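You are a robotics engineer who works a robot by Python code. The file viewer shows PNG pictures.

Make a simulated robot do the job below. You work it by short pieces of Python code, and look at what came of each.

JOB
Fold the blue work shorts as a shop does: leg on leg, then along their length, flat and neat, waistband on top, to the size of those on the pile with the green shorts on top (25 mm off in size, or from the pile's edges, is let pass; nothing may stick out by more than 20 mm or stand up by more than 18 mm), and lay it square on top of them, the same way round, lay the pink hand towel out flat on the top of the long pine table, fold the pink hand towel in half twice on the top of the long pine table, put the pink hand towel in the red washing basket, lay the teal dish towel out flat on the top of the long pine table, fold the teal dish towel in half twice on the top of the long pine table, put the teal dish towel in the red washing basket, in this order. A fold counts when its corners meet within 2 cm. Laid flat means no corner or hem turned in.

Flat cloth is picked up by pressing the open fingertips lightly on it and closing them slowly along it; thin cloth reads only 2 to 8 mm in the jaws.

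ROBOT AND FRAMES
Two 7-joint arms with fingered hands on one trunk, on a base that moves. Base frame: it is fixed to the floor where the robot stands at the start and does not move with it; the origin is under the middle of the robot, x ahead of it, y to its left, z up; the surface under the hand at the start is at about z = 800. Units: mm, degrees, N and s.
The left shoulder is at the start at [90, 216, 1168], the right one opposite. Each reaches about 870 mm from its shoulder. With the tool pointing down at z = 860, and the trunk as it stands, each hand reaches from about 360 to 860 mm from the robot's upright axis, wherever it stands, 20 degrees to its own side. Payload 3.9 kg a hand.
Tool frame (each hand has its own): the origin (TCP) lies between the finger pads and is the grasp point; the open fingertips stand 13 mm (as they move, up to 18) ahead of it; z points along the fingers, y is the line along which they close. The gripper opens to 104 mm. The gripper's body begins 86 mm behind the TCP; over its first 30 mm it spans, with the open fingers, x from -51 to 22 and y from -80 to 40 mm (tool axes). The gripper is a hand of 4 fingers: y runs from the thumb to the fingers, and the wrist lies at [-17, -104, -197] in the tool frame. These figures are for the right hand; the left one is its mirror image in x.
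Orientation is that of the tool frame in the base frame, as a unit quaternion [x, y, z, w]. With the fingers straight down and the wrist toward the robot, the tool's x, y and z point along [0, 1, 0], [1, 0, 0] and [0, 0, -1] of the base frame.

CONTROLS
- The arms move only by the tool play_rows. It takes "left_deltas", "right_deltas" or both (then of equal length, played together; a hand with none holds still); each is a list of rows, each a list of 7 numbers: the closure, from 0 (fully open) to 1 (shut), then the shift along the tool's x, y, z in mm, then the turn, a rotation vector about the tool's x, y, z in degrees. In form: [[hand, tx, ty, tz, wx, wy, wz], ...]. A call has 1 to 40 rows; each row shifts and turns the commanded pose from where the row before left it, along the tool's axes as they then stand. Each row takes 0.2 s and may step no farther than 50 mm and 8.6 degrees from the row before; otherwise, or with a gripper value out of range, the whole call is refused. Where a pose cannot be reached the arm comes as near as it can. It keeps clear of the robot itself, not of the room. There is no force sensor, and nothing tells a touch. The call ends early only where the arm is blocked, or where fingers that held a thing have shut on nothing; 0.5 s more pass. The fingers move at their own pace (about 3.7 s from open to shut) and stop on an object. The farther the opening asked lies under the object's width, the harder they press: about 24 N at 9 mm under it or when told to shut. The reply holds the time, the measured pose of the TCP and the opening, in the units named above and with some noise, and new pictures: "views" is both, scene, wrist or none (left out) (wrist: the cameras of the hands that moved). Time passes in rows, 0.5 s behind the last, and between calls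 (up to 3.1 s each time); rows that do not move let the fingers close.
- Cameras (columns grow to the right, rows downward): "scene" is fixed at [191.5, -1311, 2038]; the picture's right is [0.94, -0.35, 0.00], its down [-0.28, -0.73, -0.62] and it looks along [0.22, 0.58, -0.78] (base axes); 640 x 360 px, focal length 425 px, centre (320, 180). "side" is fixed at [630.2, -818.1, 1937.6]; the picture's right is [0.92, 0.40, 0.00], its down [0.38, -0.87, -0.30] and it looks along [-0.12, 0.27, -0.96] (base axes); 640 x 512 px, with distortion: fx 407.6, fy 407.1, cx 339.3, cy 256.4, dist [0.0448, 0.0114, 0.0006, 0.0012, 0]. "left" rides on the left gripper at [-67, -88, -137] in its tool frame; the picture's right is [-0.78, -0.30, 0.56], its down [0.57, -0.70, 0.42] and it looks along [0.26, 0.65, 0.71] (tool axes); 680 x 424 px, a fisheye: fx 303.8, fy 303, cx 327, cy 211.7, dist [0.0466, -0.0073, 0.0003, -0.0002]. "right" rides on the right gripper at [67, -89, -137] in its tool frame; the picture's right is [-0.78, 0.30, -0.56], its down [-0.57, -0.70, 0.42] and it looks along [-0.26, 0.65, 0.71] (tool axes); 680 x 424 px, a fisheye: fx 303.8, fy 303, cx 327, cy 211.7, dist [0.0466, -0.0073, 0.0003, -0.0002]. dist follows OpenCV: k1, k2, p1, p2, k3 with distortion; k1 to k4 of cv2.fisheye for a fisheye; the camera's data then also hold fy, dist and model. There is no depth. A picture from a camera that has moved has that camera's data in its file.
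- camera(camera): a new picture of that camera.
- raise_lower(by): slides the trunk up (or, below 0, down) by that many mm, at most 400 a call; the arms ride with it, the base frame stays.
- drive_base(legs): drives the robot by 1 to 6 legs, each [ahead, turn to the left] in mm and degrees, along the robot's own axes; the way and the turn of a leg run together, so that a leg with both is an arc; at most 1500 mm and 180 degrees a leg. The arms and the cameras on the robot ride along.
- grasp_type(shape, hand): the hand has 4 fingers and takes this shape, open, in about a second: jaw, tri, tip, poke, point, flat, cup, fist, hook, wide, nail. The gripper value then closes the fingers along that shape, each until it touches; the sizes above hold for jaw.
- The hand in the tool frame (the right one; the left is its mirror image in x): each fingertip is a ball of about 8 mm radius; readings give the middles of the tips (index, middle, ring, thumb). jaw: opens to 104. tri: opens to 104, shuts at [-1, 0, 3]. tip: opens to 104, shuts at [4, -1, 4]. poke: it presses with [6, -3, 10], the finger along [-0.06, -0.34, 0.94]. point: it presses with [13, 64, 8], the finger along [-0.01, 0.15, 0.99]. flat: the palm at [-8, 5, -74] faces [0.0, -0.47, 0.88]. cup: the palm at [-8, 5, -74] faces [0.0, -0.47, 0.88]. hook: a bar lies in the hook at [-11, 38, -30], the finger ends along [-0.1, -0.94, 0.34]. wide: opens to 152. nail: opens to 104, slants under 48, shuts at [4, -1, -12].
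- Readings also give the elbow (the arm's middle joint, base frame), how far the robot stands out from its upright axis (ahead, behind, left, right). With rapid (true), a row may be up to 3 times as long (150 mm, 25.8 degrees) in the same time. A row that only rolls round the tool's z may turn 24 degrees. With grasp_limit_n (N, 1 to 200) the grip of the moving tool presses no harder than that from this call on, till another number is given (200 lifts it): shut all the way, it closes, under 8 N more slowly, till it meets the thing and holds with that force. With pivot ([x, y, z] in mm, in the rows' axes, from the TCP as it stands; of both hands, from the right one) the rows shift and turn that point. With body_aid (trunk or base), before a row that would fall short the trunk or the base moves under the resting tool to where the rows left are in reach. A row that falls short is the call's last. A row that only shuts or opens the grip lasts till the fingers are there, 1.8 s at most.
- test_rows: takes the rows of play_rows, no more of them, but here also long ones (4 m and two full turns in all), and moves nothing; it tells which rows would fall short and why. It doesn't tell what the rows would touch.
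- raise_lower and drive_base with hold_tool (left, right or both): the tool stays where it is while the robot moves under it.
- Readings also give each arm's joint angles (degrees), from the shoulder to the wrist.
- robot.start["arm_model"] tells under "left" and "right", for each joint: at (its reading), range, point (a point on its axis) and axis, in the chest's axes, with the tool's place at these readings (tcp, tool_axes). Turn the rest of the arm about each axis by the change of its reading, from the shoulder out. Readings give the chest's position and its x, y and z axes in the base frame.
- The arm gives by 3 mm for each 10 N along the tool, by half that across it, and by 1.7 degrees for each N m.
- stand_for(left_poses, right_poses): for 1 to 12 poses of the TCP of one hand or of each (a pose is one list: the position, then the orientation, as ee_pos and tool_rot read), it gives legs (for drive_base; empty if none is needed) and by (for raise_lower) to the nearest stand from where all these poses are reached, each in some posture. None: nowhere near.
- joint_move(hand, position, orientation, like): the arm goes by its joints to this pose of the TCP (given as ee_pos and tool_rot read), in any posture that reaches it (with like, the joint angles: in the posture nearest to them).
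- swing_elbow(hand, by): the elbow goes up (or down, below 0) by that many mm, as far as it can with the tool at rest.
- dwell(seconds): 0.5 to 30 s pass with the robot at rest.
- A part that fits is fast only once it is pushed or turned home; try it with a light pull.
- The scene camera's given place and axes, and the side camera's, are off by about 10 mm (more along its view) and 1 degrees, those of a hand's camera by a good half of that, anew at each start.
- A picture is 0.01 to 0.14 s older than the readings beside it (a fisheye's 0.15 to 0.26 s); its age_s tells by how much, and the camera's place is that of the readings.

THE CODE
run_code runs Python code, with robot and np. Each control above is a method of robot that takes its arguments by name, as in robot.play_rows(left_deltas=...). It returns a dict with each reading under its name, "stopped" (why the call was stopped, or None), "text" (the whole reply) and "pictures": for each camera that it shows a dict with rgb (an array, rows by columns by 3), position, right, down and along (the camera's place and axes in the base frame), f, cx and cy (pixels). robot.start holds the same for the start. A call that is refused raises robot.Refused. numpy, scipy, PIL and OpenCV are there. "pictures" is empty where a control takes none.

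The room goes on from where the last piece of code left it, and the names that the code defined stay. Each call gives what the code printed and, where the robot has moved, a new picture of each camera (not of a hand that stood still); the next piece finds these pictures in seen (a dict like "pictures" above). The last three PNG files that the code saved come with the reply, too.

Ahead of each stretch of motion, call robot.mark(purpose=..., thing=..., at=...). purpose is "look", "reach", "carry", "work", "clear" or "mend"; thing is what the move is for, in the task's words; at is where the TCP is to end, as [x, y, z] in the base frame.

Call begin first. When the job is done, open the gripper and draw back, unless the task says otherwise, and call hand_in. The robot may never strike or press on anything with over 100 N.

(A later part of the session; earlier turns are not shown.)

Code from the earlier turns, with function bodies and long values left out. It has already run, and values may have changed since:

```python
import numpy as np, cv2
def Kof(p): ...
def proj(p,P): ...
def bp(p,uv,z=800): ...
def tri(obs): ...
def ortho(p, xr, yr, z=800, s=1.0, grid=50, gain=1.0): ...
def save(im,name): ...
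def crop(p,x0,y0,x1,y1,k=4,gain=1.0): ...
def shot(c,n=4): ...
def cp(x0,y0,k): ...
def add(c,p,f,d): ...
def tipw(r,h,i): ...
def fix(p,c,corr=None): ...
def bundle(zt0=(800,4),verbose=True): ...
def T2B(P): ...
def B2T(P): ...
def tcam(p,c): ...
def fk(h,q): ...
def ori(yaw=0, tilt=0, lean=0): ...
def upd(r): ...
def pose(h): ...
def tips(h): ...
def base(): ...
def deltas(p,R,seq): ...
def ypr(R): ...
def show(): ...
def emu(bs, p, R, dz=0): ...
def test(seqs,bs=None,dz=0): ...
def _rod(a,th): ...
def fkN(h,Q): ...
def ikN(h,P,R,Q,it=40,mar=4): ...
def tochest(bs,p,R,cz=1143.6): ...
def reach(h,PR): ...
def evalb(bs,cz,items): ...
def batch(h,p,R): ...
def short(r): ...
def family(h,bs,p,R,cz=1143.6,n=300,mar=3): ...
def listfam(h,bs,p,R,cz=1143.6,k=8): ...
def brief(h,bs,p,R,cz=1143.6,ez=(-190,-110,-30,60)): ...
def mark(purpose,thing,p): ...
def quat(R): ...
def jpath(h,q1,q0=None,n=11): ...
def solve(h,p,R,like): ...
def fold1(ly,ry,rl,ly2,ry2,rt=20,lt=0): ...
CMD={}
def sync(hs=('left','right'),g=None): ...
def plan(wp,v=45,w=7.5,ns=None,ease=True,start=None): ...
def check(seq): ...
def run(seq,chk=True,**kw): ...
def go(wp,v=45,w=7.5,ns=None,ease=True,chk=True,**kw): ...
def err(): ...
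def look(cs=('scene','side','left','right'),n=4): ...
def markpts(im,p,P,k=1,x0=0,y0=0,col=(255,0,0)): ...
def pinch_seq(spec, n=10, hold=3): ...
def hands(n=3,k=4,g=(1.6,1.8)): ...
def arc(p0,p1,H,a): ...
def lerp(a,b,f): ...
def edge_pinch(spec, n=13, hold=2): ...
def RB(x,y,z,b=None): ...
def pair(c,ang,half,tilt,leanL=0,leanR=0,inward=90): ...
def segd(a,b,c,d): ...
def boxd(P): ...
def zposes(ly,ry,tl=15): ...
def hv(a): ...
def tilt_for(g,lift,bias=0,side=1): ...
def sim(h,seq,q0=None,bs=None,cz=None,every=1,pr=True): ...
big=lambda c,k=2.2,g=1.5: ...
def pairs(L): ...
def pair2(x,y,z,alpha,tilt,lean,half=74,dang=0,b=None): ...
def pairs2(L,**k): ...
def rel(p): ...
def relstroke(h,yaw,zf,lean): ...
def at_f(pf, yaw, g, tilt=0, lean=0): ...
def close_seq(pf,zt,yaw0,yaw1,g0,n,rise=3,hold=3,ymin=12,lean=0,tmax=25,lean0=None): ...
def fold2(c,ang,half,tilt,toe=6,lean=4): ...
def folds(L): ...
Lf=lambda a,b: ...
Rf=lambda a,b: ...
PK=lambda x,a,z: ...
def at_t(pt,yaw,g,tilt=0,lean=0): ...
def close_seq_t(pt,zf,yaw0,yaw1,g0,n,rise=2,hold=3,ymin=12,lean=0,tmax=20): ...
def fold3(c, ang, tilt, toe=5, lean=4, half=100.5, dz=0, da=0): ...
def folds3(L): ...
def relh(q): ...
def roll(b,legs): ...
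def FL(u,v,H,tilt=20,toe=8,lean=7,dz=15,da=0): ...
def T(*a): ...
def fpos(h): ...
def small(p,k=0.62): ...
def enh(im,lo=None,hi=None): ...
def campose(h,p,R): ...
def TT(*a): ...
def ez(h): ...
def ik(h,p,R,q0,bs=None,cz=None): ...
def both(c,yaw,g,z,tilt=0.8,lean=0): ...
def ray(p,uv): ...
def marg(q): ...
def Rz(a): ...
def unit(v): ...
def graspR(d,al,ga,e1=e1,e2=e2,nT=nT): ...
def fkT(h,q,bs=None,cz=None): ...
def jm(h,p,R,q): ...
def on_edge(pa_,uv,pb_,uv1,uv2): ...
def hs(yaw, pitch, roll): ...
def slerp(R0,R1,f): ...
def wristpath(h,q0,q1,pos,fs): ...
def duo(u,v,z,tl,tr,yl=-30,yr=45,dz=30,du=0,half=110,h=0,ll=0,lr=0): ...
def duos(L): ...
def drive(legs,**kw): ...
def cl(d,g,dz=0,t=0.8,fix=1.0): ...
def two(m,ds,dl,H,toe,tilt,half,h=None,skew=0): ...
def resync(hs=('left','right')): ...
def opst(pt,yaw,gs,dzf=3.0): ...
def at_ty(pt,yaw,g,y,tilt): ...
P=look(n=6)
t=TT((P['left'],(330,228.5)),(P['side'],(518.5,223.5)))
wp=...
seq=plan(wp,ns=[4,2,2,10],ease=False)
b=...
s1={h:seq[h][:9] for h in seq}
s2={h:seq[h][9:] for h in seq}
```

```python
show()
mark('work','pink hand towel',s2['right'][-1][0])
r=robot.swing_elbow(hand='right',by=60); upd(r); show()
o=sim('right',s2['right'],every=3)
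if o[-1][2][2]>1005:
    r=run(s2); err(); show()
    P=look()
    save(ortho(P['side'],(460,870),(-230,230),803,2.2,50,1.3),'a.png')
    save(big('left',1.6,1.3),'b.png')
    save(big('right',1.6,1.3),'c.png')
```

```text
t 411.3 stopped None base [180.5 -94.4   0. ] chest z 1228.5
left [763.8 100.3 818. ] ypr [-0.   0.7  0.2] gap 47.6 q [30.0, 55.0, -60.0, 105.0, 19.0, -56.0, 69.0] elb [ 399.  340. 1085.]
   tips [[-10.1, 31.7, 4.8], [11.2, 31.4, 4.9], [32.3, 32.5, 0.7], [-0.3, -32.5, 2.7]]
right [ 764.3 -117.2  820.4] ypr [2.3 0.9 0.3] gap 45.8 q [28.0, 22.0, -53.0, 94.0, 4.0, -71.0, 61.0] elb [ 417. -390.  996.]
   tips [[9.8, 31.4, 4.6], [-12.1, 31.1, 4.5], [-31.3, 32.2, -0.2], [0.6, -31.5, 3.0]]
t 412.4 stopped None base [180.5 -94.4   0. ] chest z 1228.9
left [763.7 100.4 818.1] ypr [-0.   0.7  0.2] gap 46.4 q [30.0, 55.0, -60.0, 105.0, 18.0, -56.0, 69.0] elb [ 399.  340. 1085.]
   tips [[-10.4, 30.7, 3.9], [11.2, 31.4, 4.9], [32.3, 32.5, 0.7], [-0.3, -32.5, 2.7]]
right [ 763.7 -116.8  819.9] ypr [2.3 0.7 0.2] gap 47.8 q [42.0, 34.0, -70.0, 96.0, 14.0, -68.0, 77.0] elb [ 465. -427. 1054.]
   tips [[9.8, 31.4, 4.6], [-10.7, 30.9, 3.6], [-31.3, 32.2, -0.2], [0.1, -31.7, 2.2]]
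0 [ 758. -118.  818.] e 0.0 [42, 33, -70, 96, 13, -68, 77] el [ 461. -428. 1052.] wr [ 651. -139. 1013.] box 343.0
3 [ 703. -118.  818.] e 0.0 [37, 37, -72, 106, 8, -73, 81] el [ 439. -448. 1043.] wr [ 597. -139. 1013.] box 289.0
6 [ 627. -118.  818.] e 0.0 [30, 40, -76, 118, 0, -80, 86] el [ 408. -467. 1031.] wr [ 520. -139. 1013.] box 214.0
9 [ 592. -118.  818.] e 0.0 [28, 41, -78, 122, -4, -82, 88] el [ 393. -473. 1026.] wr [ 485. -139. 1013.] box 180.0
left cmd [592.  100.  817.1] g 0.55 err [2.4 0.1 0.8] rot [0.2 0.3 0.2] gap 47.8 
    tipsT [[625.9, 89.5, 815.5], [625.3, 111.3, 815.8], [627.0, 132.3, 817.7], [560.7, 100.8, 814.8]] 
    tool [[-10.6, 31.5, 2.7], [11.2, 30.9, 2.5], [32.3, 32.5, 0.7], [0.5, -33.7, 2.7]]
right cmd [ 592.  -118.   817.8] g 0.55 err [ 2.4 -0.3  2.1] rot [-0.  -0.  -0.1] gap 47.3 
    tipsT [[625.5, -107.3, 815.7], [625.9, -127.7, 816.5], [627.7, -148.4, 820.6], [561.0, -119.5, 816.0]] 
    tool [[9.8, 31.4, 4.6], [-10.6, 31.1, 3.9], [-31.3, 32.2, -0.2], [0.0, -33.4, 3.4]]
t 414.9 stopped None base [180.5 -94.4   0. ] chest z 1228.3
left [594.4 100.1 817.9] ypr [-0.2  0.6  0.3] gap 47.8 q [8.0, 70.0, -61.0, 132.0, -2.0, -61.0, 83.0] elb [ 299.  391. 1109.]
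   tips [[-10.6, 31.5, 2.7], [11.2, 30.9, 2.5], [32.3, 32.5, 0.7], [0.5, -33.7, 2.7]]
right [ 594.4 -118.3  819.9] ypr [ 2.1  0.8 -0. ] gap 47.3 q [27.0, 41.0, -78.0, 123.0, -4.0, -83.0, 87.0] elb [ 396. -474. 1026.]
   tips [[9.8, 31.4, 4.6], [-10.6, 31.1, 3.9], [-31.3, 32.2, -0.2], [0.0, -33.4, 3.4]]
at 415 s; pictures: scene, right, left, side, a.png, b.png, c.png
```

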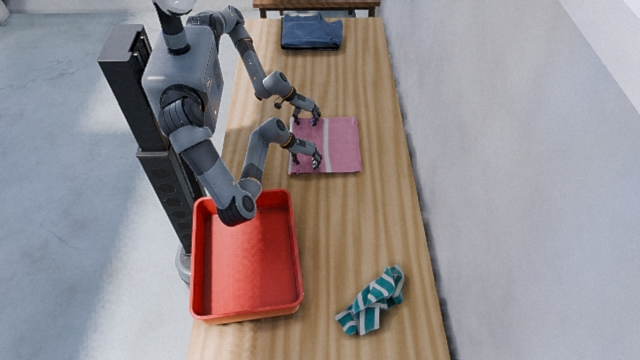

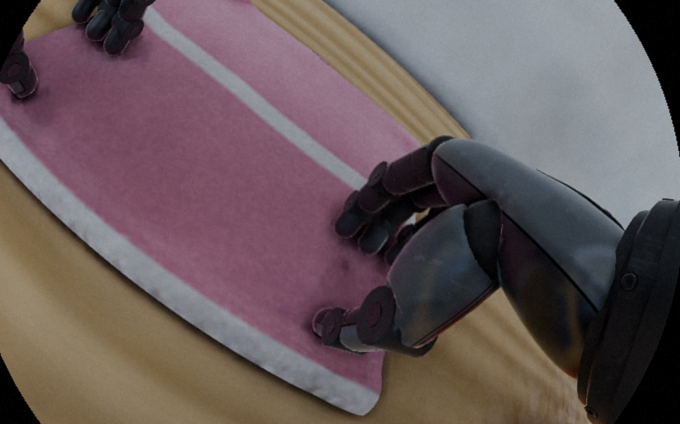

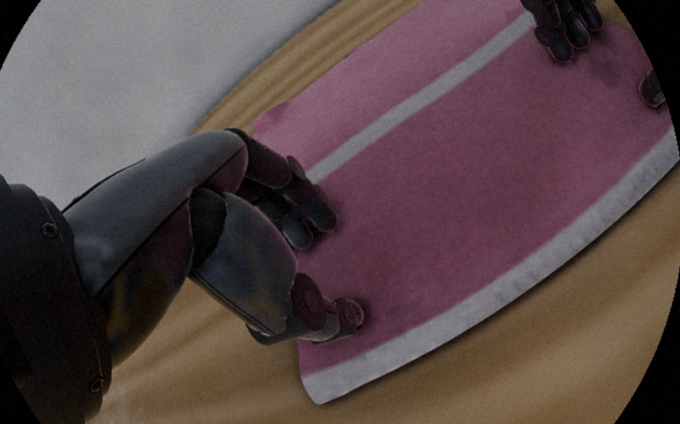

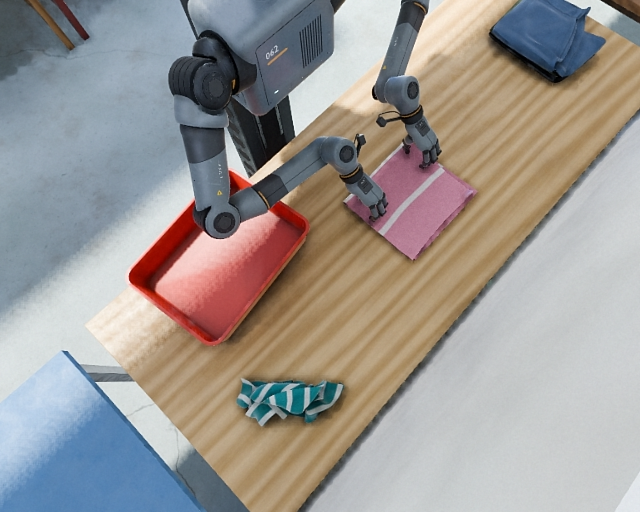

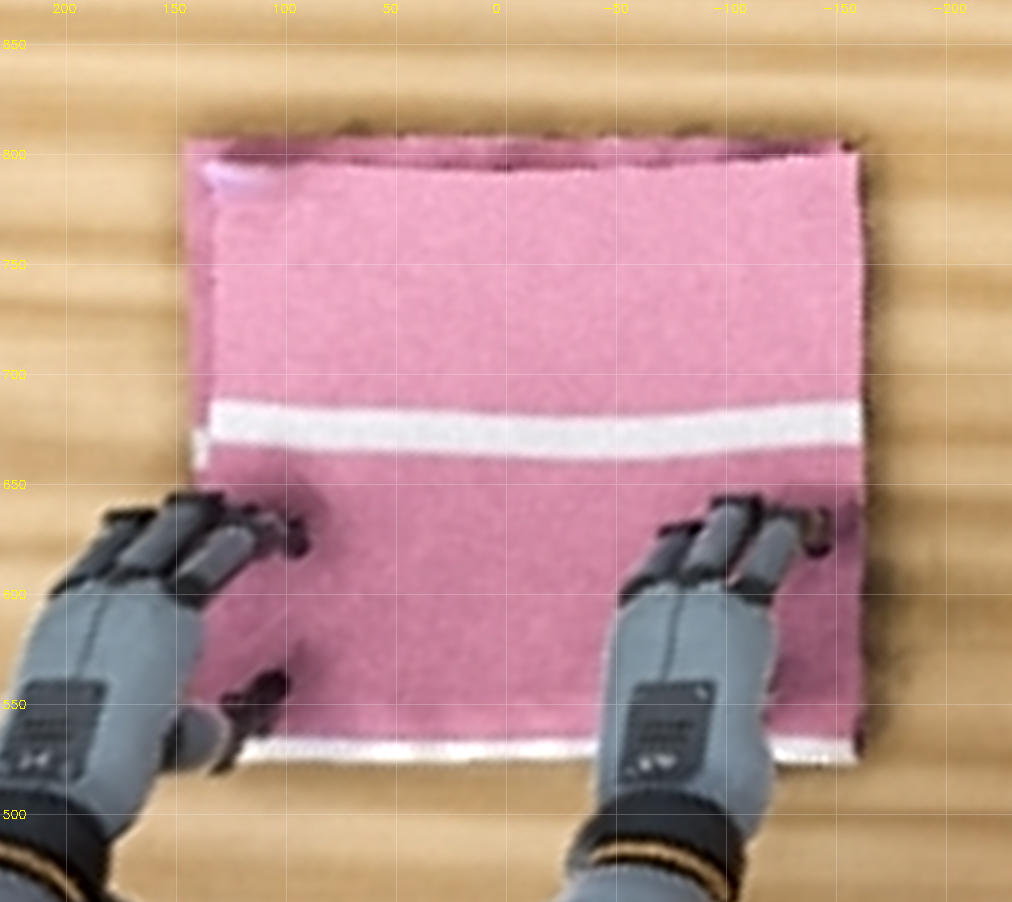

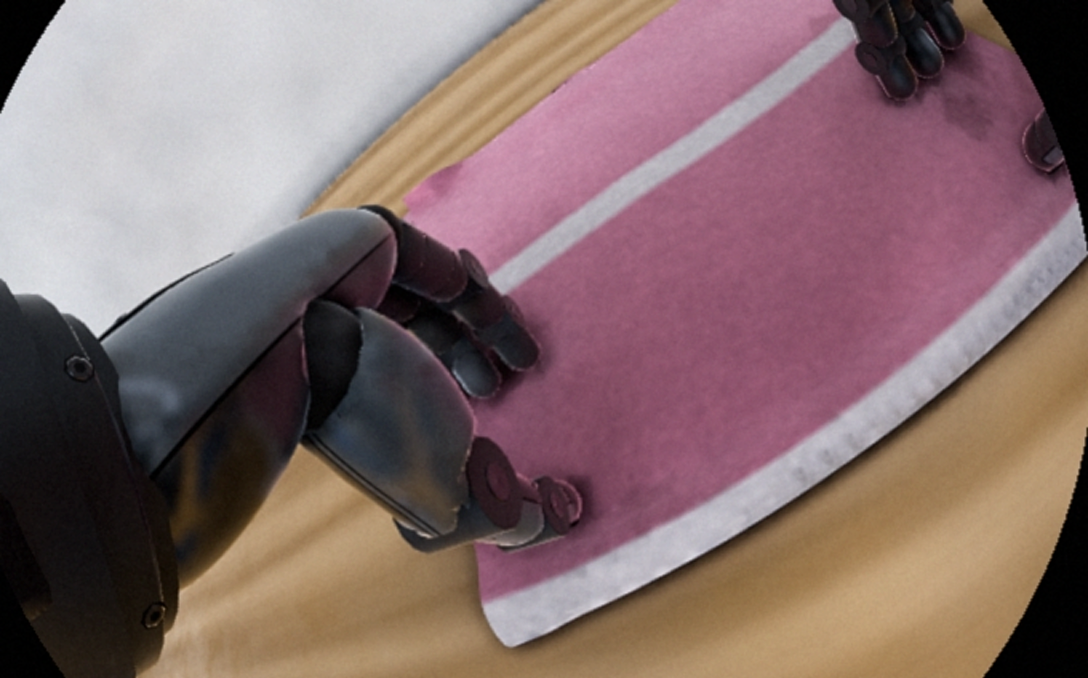

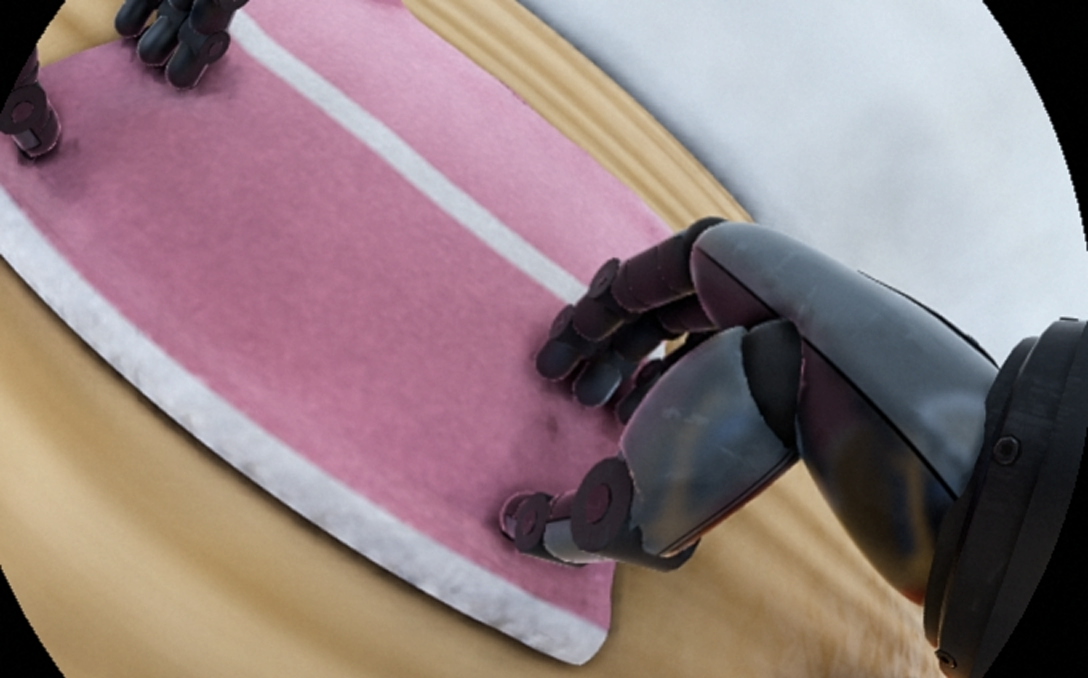

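```python
pl=CMD['left'][0].copy()
wp={'left':[(pl+[3,0,22],ori(0,1,0),0.55),both((720,106),0,0.58,858,-1),both((786,108),0,0.6,846,-3)]}
seq=plan(wp,ns=[1,4,3],ease=False)
mark('reach','pink hand towel',(783,108,818))
r=run(seq); err()
P=look()
save(crop(P['left'],250,170,450,330,5,1.5),'a.png')
save(ortho(P['left'],(700,870),(20,200),804,5,50,1.4),'b.png')
save(big('right',1.6,1.3),'c.png')
```

```text
left cmd [786.2 108.  849.5] g 0.60 err [ 2.   0.2 -0.1] rot [0.1 0.1 0.2] gap 41.5 
    tipsT [[817.3, 99.4, 843.7], [817.7, 119.5, 844.2], [817.0, 140.4, 847.8], [757.9, 108.1, 848.3]] 
    tool [[-8.7, 29.4, 4.1], [11.4, 29.7, 3.6], [32.3, 28.7, 0.1], [-0.2, -30.2, 2.7]]
right cmd [ 592.  -118.   817.8] g 0.55 err [ 1.9 -0.3  2.3] rot [-0.  -0.  -0.1] gap 46.7 
    tipsT [[624.9, -107.3, 815.9], [625.4, -127.7, 816.7], [627.2, -148.4, 820.8], [561.9, -120.1, 817.2]] 
    tool [[9.8, 31.4, 4.6], [-10.6, 31.1, 3.9], [-31.3, 32.2, -0.2], [-0.7, -32.0, 2.4]]
at 417 s; pictures: scene, left, side, a.png, b.png, c.png
```

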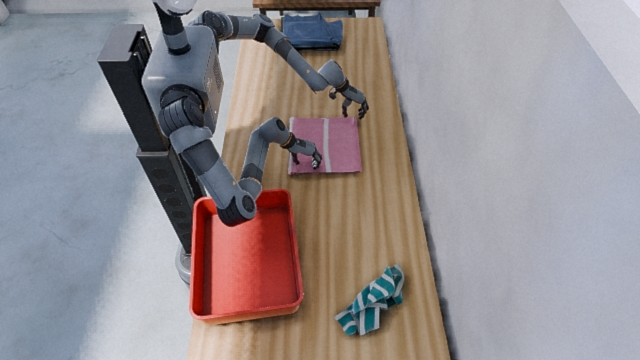

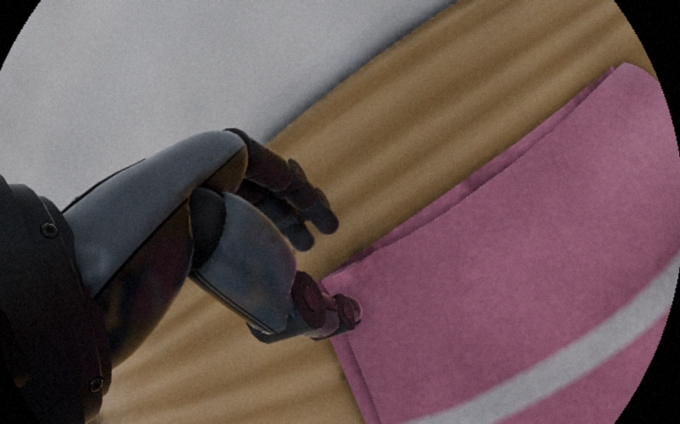

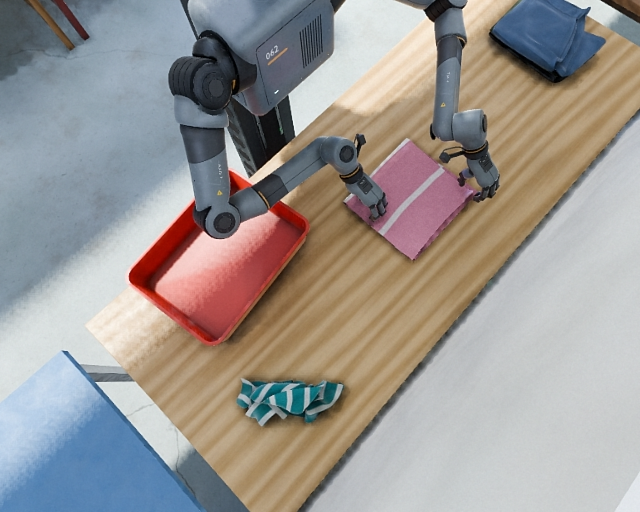

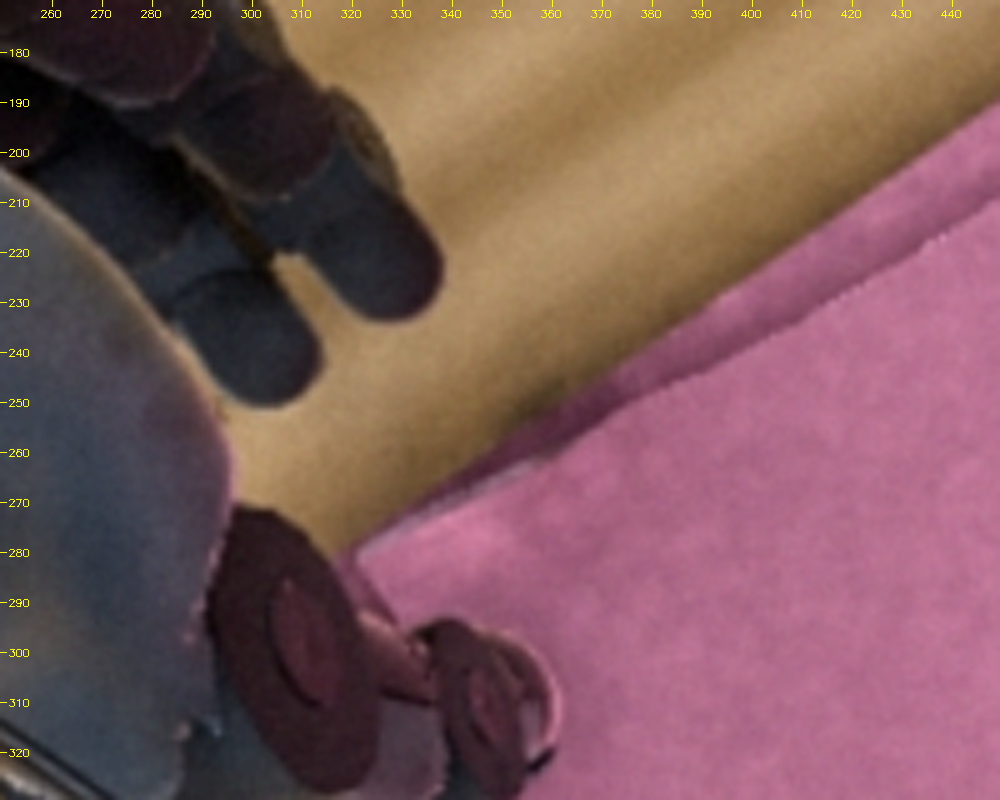

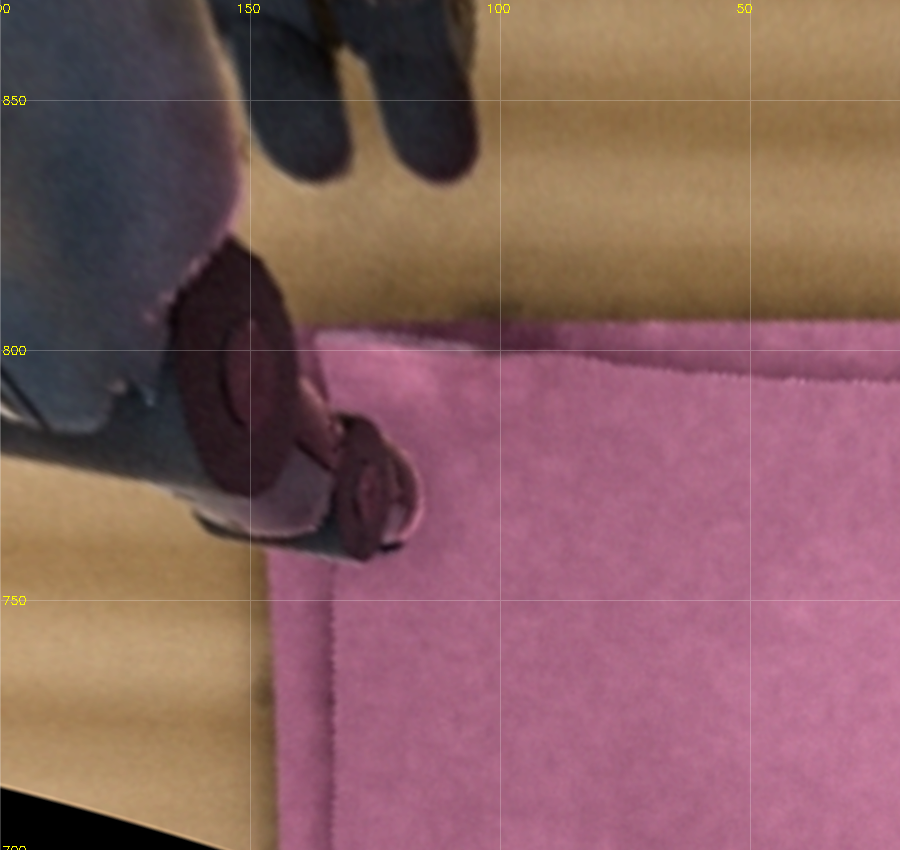

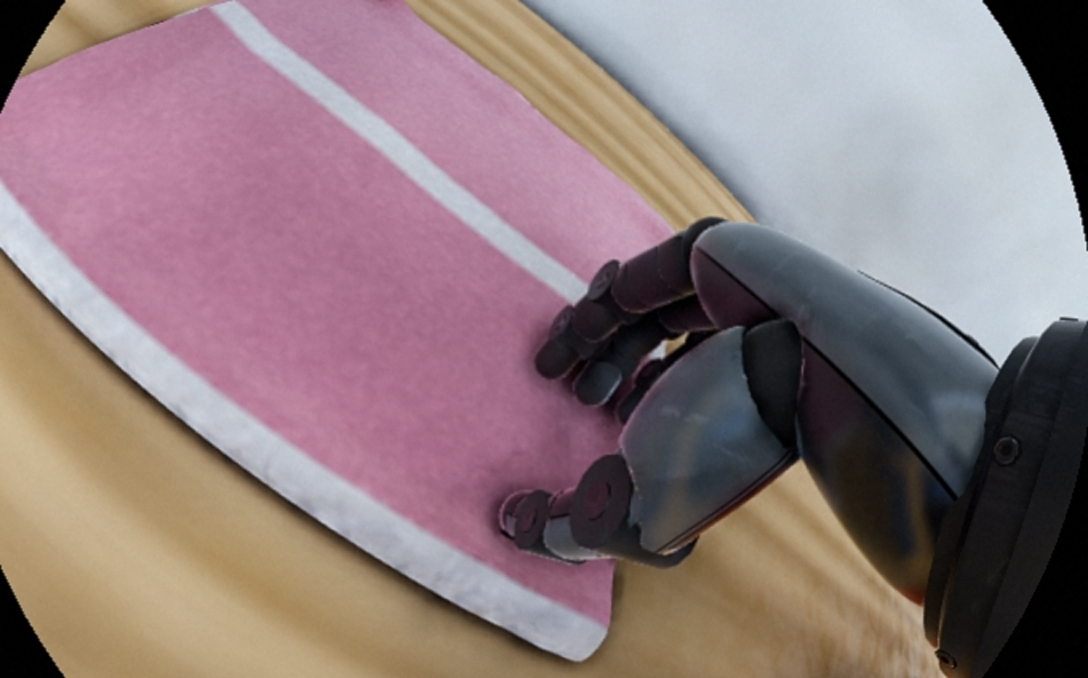

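```python
pt=np.array([766,114.5,815.0]); yw=9
def fl(g):
    y=max(60-51*g,11); return at_ty(pt,yw,g,y,-np.degrees(np.arcsin(1.4/(2*y))))
s=plan({'left':[(fl(0.64)[0]+[0,0,9],fl(0.64)[1],0.64),fl(0.65)]},ns=[2,2],ease=False)['left']
s+=[fl(g) for g in (0.68,0.72,0.76,0.79)]
mark('reach','pink hand towel',s[-1][0])
r=run({'left':s}); err()
P=look()
save(crop(P['left'],250,170,450,330,5,1.5),'a.png')
save(crop(P['scene'],330,95,390,140,14,1.3),'b.png')
```

```text
left cmd [785.6 117.6 817.3] g 0.79 err [1.4 0.7 0.7] rot [ 0.2  0.  -0.2] gap 22.3 
    tipsT [[805.2, 113.0, 813.5], [804.4, 132.1, 813.0], [797.4, 151.4, 817.7], [770.1, 115.9, 816.3]] 
    tool [[-8.1, 17.3, 3.8], [10.9, 19.6, 4.3], [31.0, 15.6, -0.3], [0.3, -16.9, 2.4]]
right cmd [ 592.  -118.   817.8] g 0.55 err [ 1.9 -0.3  2.3] rot [-0.  -0.  -0.3] gap 46.1 
    tipsT [[624.9, -107.3, 815.9], [625.4, -127.7, 816.7], [627.3, -148.4, 820.8], [562.0, -120.3, 817.2]] 
    tool [[9.8, 31.4, 4.6], [-10.6, 31.1, 3.9], [-31.3, 32.2, -0.2], [-0.7, -32.0, 2.4]]
at 419 s; pictures: scene, left, side, a.png, b.png
```

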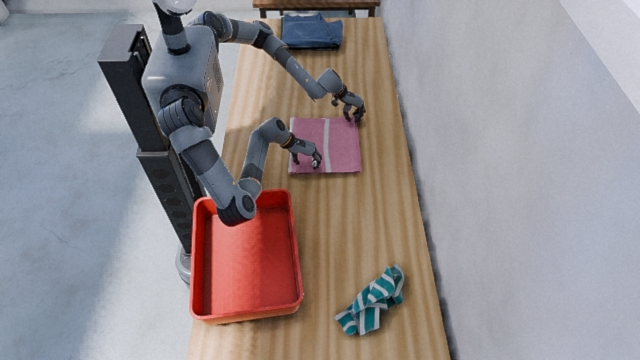

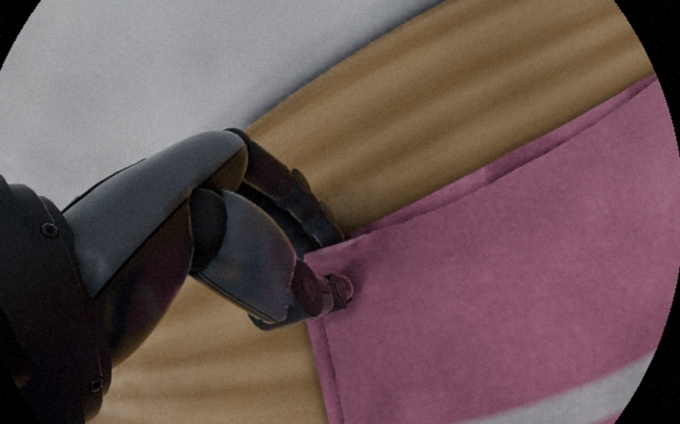

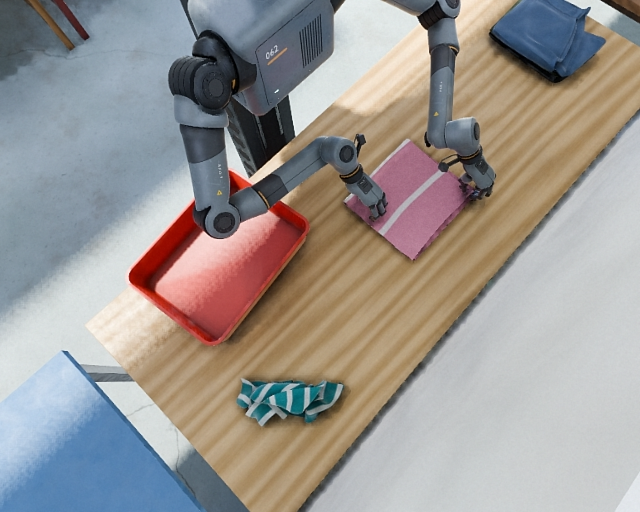

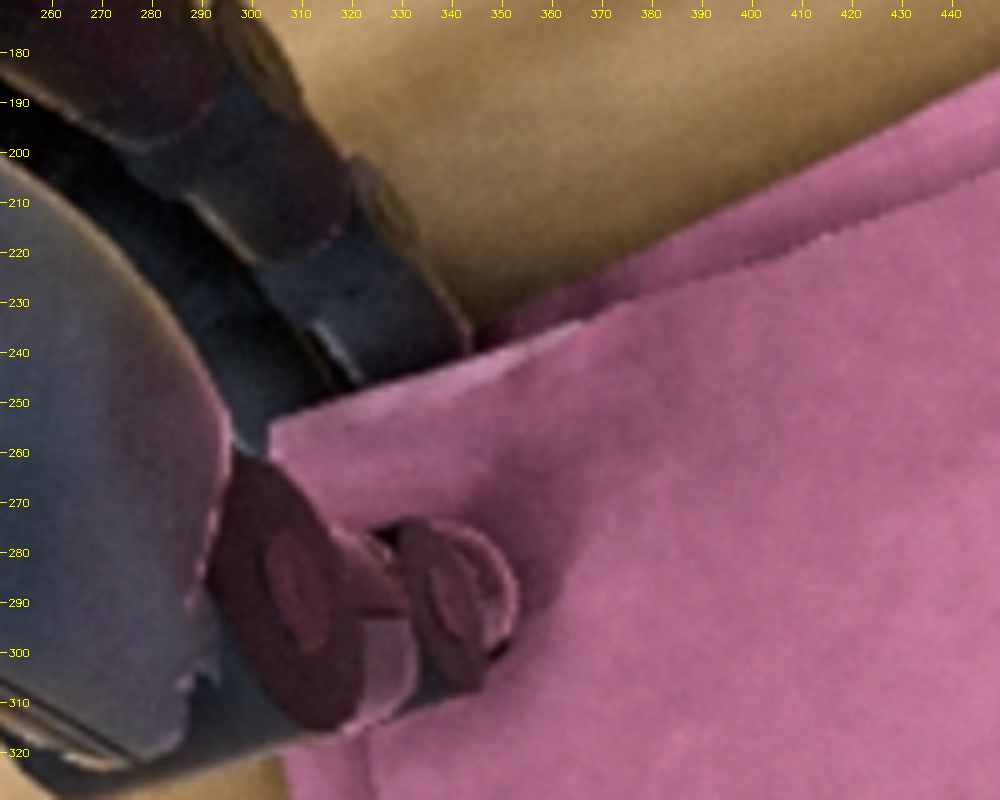

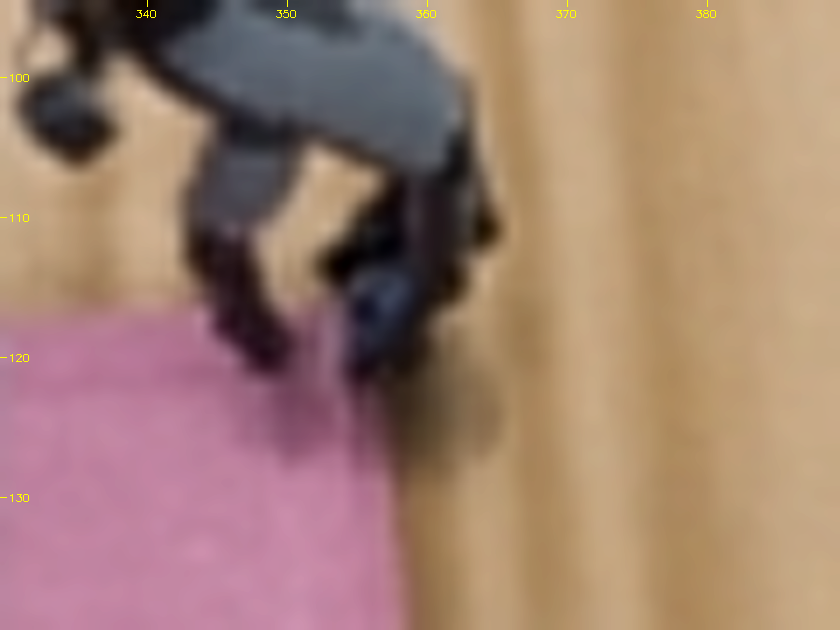

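```python
pt=np.array([768.5,115,815.2])
s=[fl(g) for g in (0.83,0.88,0.94,1.0)]; s+=[s[-1]]*2
mark('work','pink hand towel',(790,131,832))
r=run({'left':s},grasp_limit_n=8); err()
P=look()
save(crop(P['left'],250,170,450,330,5,1.5),'a.png')
p0=CMD['left'][0].copy()
wp={'left':[(p0+[4,3,10],ori(7,-12,0),1),(p0+[7,14,17],ori(3,-22,0),1)]}
r=run(plan(wp,ns=[2,3],ease=False)); err()
P=look()
save(big('left',1.6,1.4),'b.png')
save(ortho(P['side'],(460,870),(-230,230),803,2.2,50,1.3),'c.png')
```

```text
left cmd [779.5 116.7 817.5] g 1.00 err [2.4 0.6 0.6] rot [-0.1  0.2 -0.1] gap 10.7 
    tipsT [[792.8, 110.7, 814.7], [793.3, 131.2, 813.9], [785.6, 147.8, 817.8], [776.0, 115.3, 816.6]] 
    tool [[-8.3, 9.8, 2.8], [11.9, 13.6, 3.4], [29.5, 8.4, -0.1], [-1.1, -6.1, 1.9]]
right cmd [ 592.  -118.   817.8] g 0.55 err [ 1.9 -0.3  2.3] rot [ 0.1  0.  -0.1] gap 46.4 
    tipsT [[625.3, -106.9, 818.0], [625.4, -127.7, 816.6], [627.2, -148.4, 820.7], [561.9, -120.1, 817.3]] 
    tool [[10.2, 31.8, 2.5], [-10.6, 31.1, 3.9], [-31.3, 32.2, -0.2], [-0.7, -32.0, 2.4]]
left cmd [786.5 130.7 834.5] g 1.00 err [1.8 0.4 0.1] rot [0.  0.2 0. ] gap 4.6 
    tipsT [[795.7, 123.7, 826.6], [795.4, 142.4, 827.4], [791.3, 160.8, 831.9], [780.4, 131.0, 835.0]] 
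    tool [[-7.9, 9.5, 4.8], [10.8, 9.8, 3.8], [29.4, 5.2, 0.9], [0.2, -7.5, 2.6]]
right cmd [ 592.  -118.   817.8] g 0.55 err [ 1.9 -0.3  2.2] rot [-0.  -0.  -0.1] gap 46.4 
    tipsT [[624.7, -106.7, 816.2], [625.4, -127.7, 816.6], [627.2, -148.4, 820.7], [561.9, -120.1, 817.1]] 
    tool [[10.4, 31.2, 4.2], [-10.6, 31.1, 3.9], [-31.3, 32.2, -0.2], [-0.7, -32.0, 2.4]]
at 431 s; pictures: scene, left, side, a.png, b.png, c.png
```

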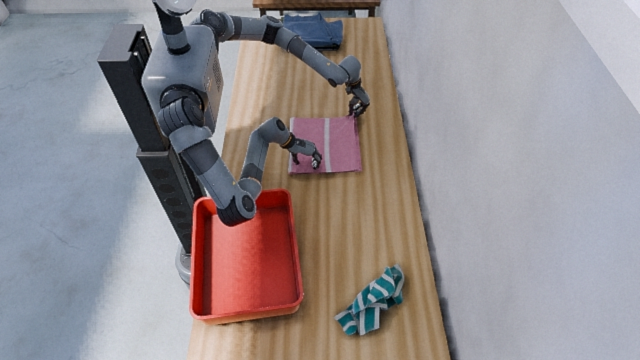

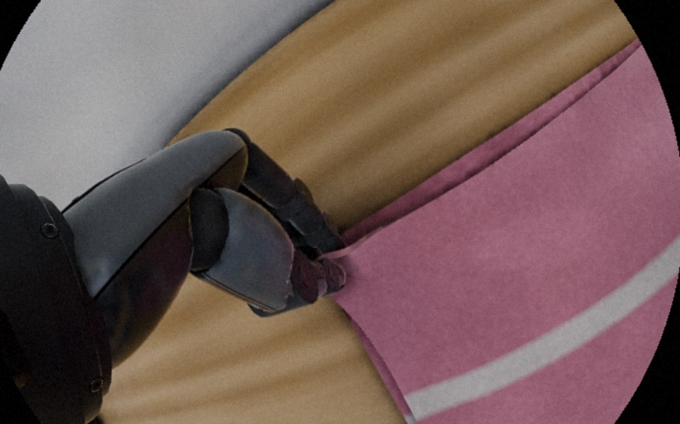

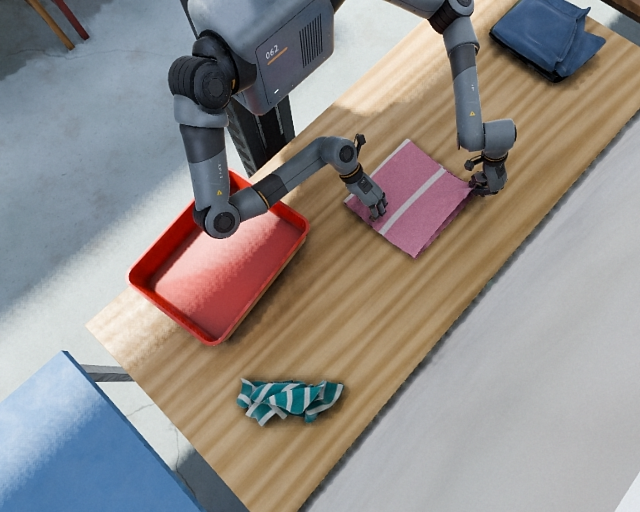

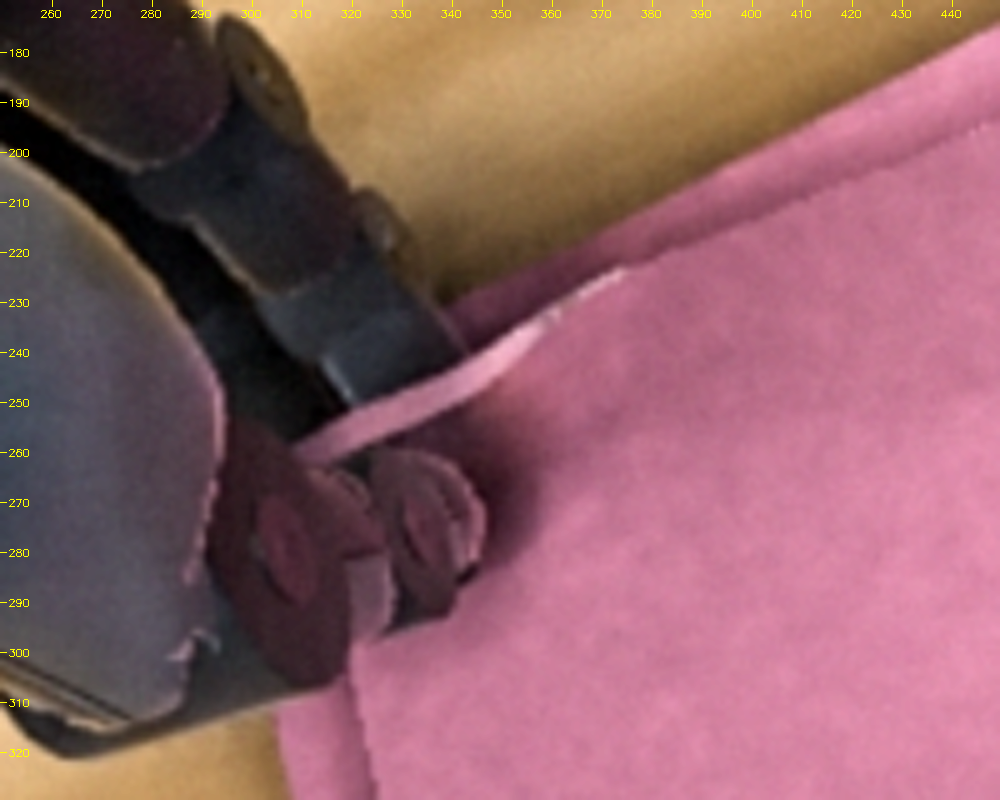

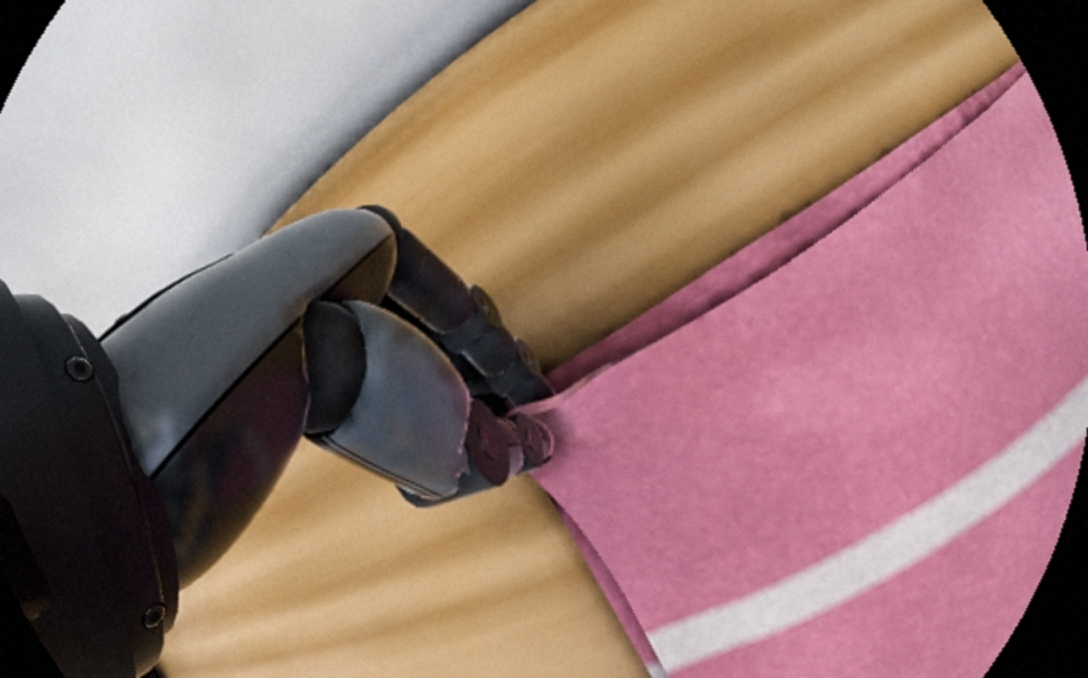

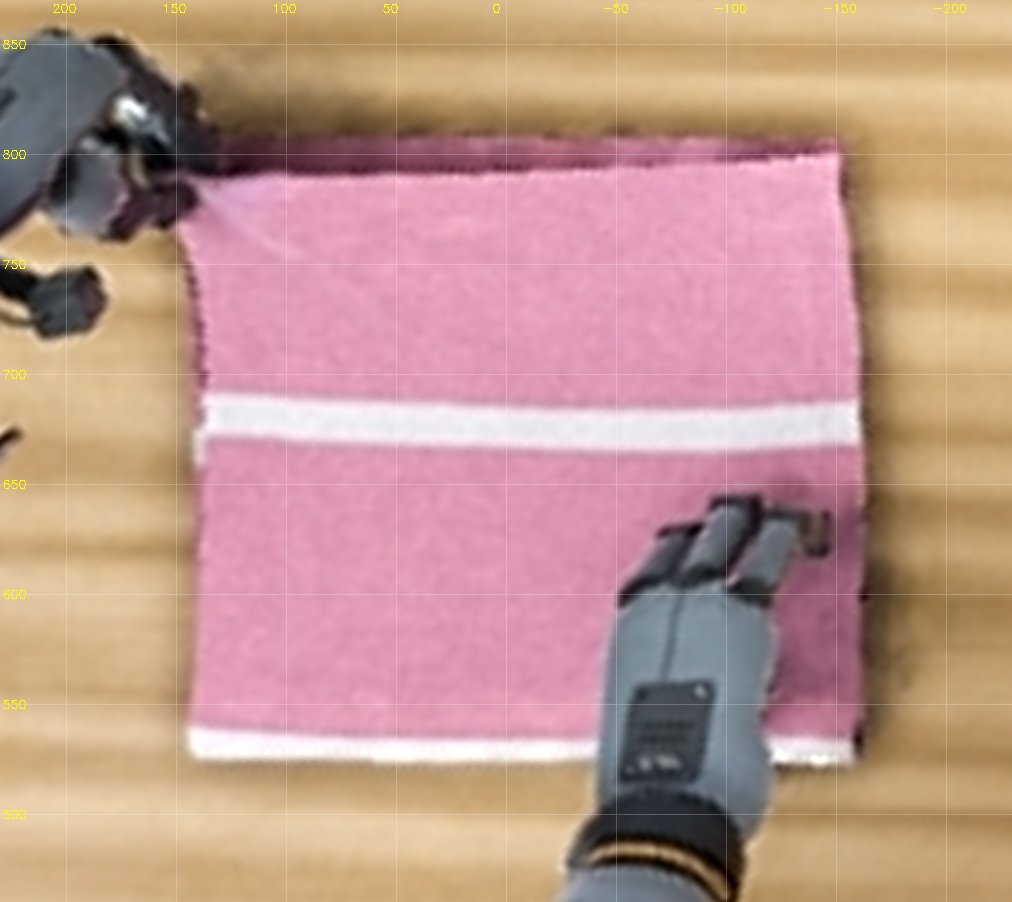

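```python
wp={'left':[(np.array([789,131.5,827.]),ori(2,-15,0),1),at_t((784,131.5,821),1,0.8,-7),at_t((792,131.5,819),0,0.64,1),at_t((793,131.5,813.8),0,0.6,3)]}
s=plan(wp,ns=[1,4,3,2],ease=False)['left']; s+=[s[-1]]*4
s+=plan({'left':[(s[-1][0]+[0,0,15],s[-1][1],0.6),(np.array([800,150,880.]),ori(-15,2,0),0.55)]},ns=[1,3],ease=False,start={'left':s[-1]})['left']
mark('work','pink hand towel',s[-5][0])
r=run({'left':s},grasp_limit_n=15); err()
P=look(n=6)
save(big('left',1.6,1.4),'b.png')
save(ortho(P['side'],(460,870),(-230,230),803,2.2,50,1.3),'c.png')
save(ortho(P['left'],(660,860),(-200,200),804,2.5,50,1.4),'a.png')
```

```text
left cmd [800. 150. 880.] g 0.55 err [ 2.2 -0.   0.2] rot [-0.1  0.2 -0.1] gap 45.5 
    tipsT [[829.8, 132.8, 878.1], [835.9, 152.7, 876.8], [840.4, 172.6, 881.6], [771.6, 157.9, 876.8]] 
    tool [[-9.5, 31.0, 3.2], [11.3, 31.8, 4.6], [31.7, 31.2, -0.2], [-0.2, -31.7, 2.3]]
right cmd [ 592.  -118.   817.8] g 0.55 err [ 1.9 -0.3  2.2] rot [ 0.1  0.  -0.1] gap 47.0 
    tipsT [[624.7, -106.8, 816.2], [625.4, -127.8, 816.5], [627.2, -148.5, 820.6], [561.9, -120.2, 817.2]] 
    tool [[10.4, 31.2, 4.2], [-10.6, 31.1, 3.9], [-31.3, 32.2, -0.2], [-0.7, -32.0, 2.4]]
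at 435 s; pictures: scene, left, side, b.png, c.png, a.png
```

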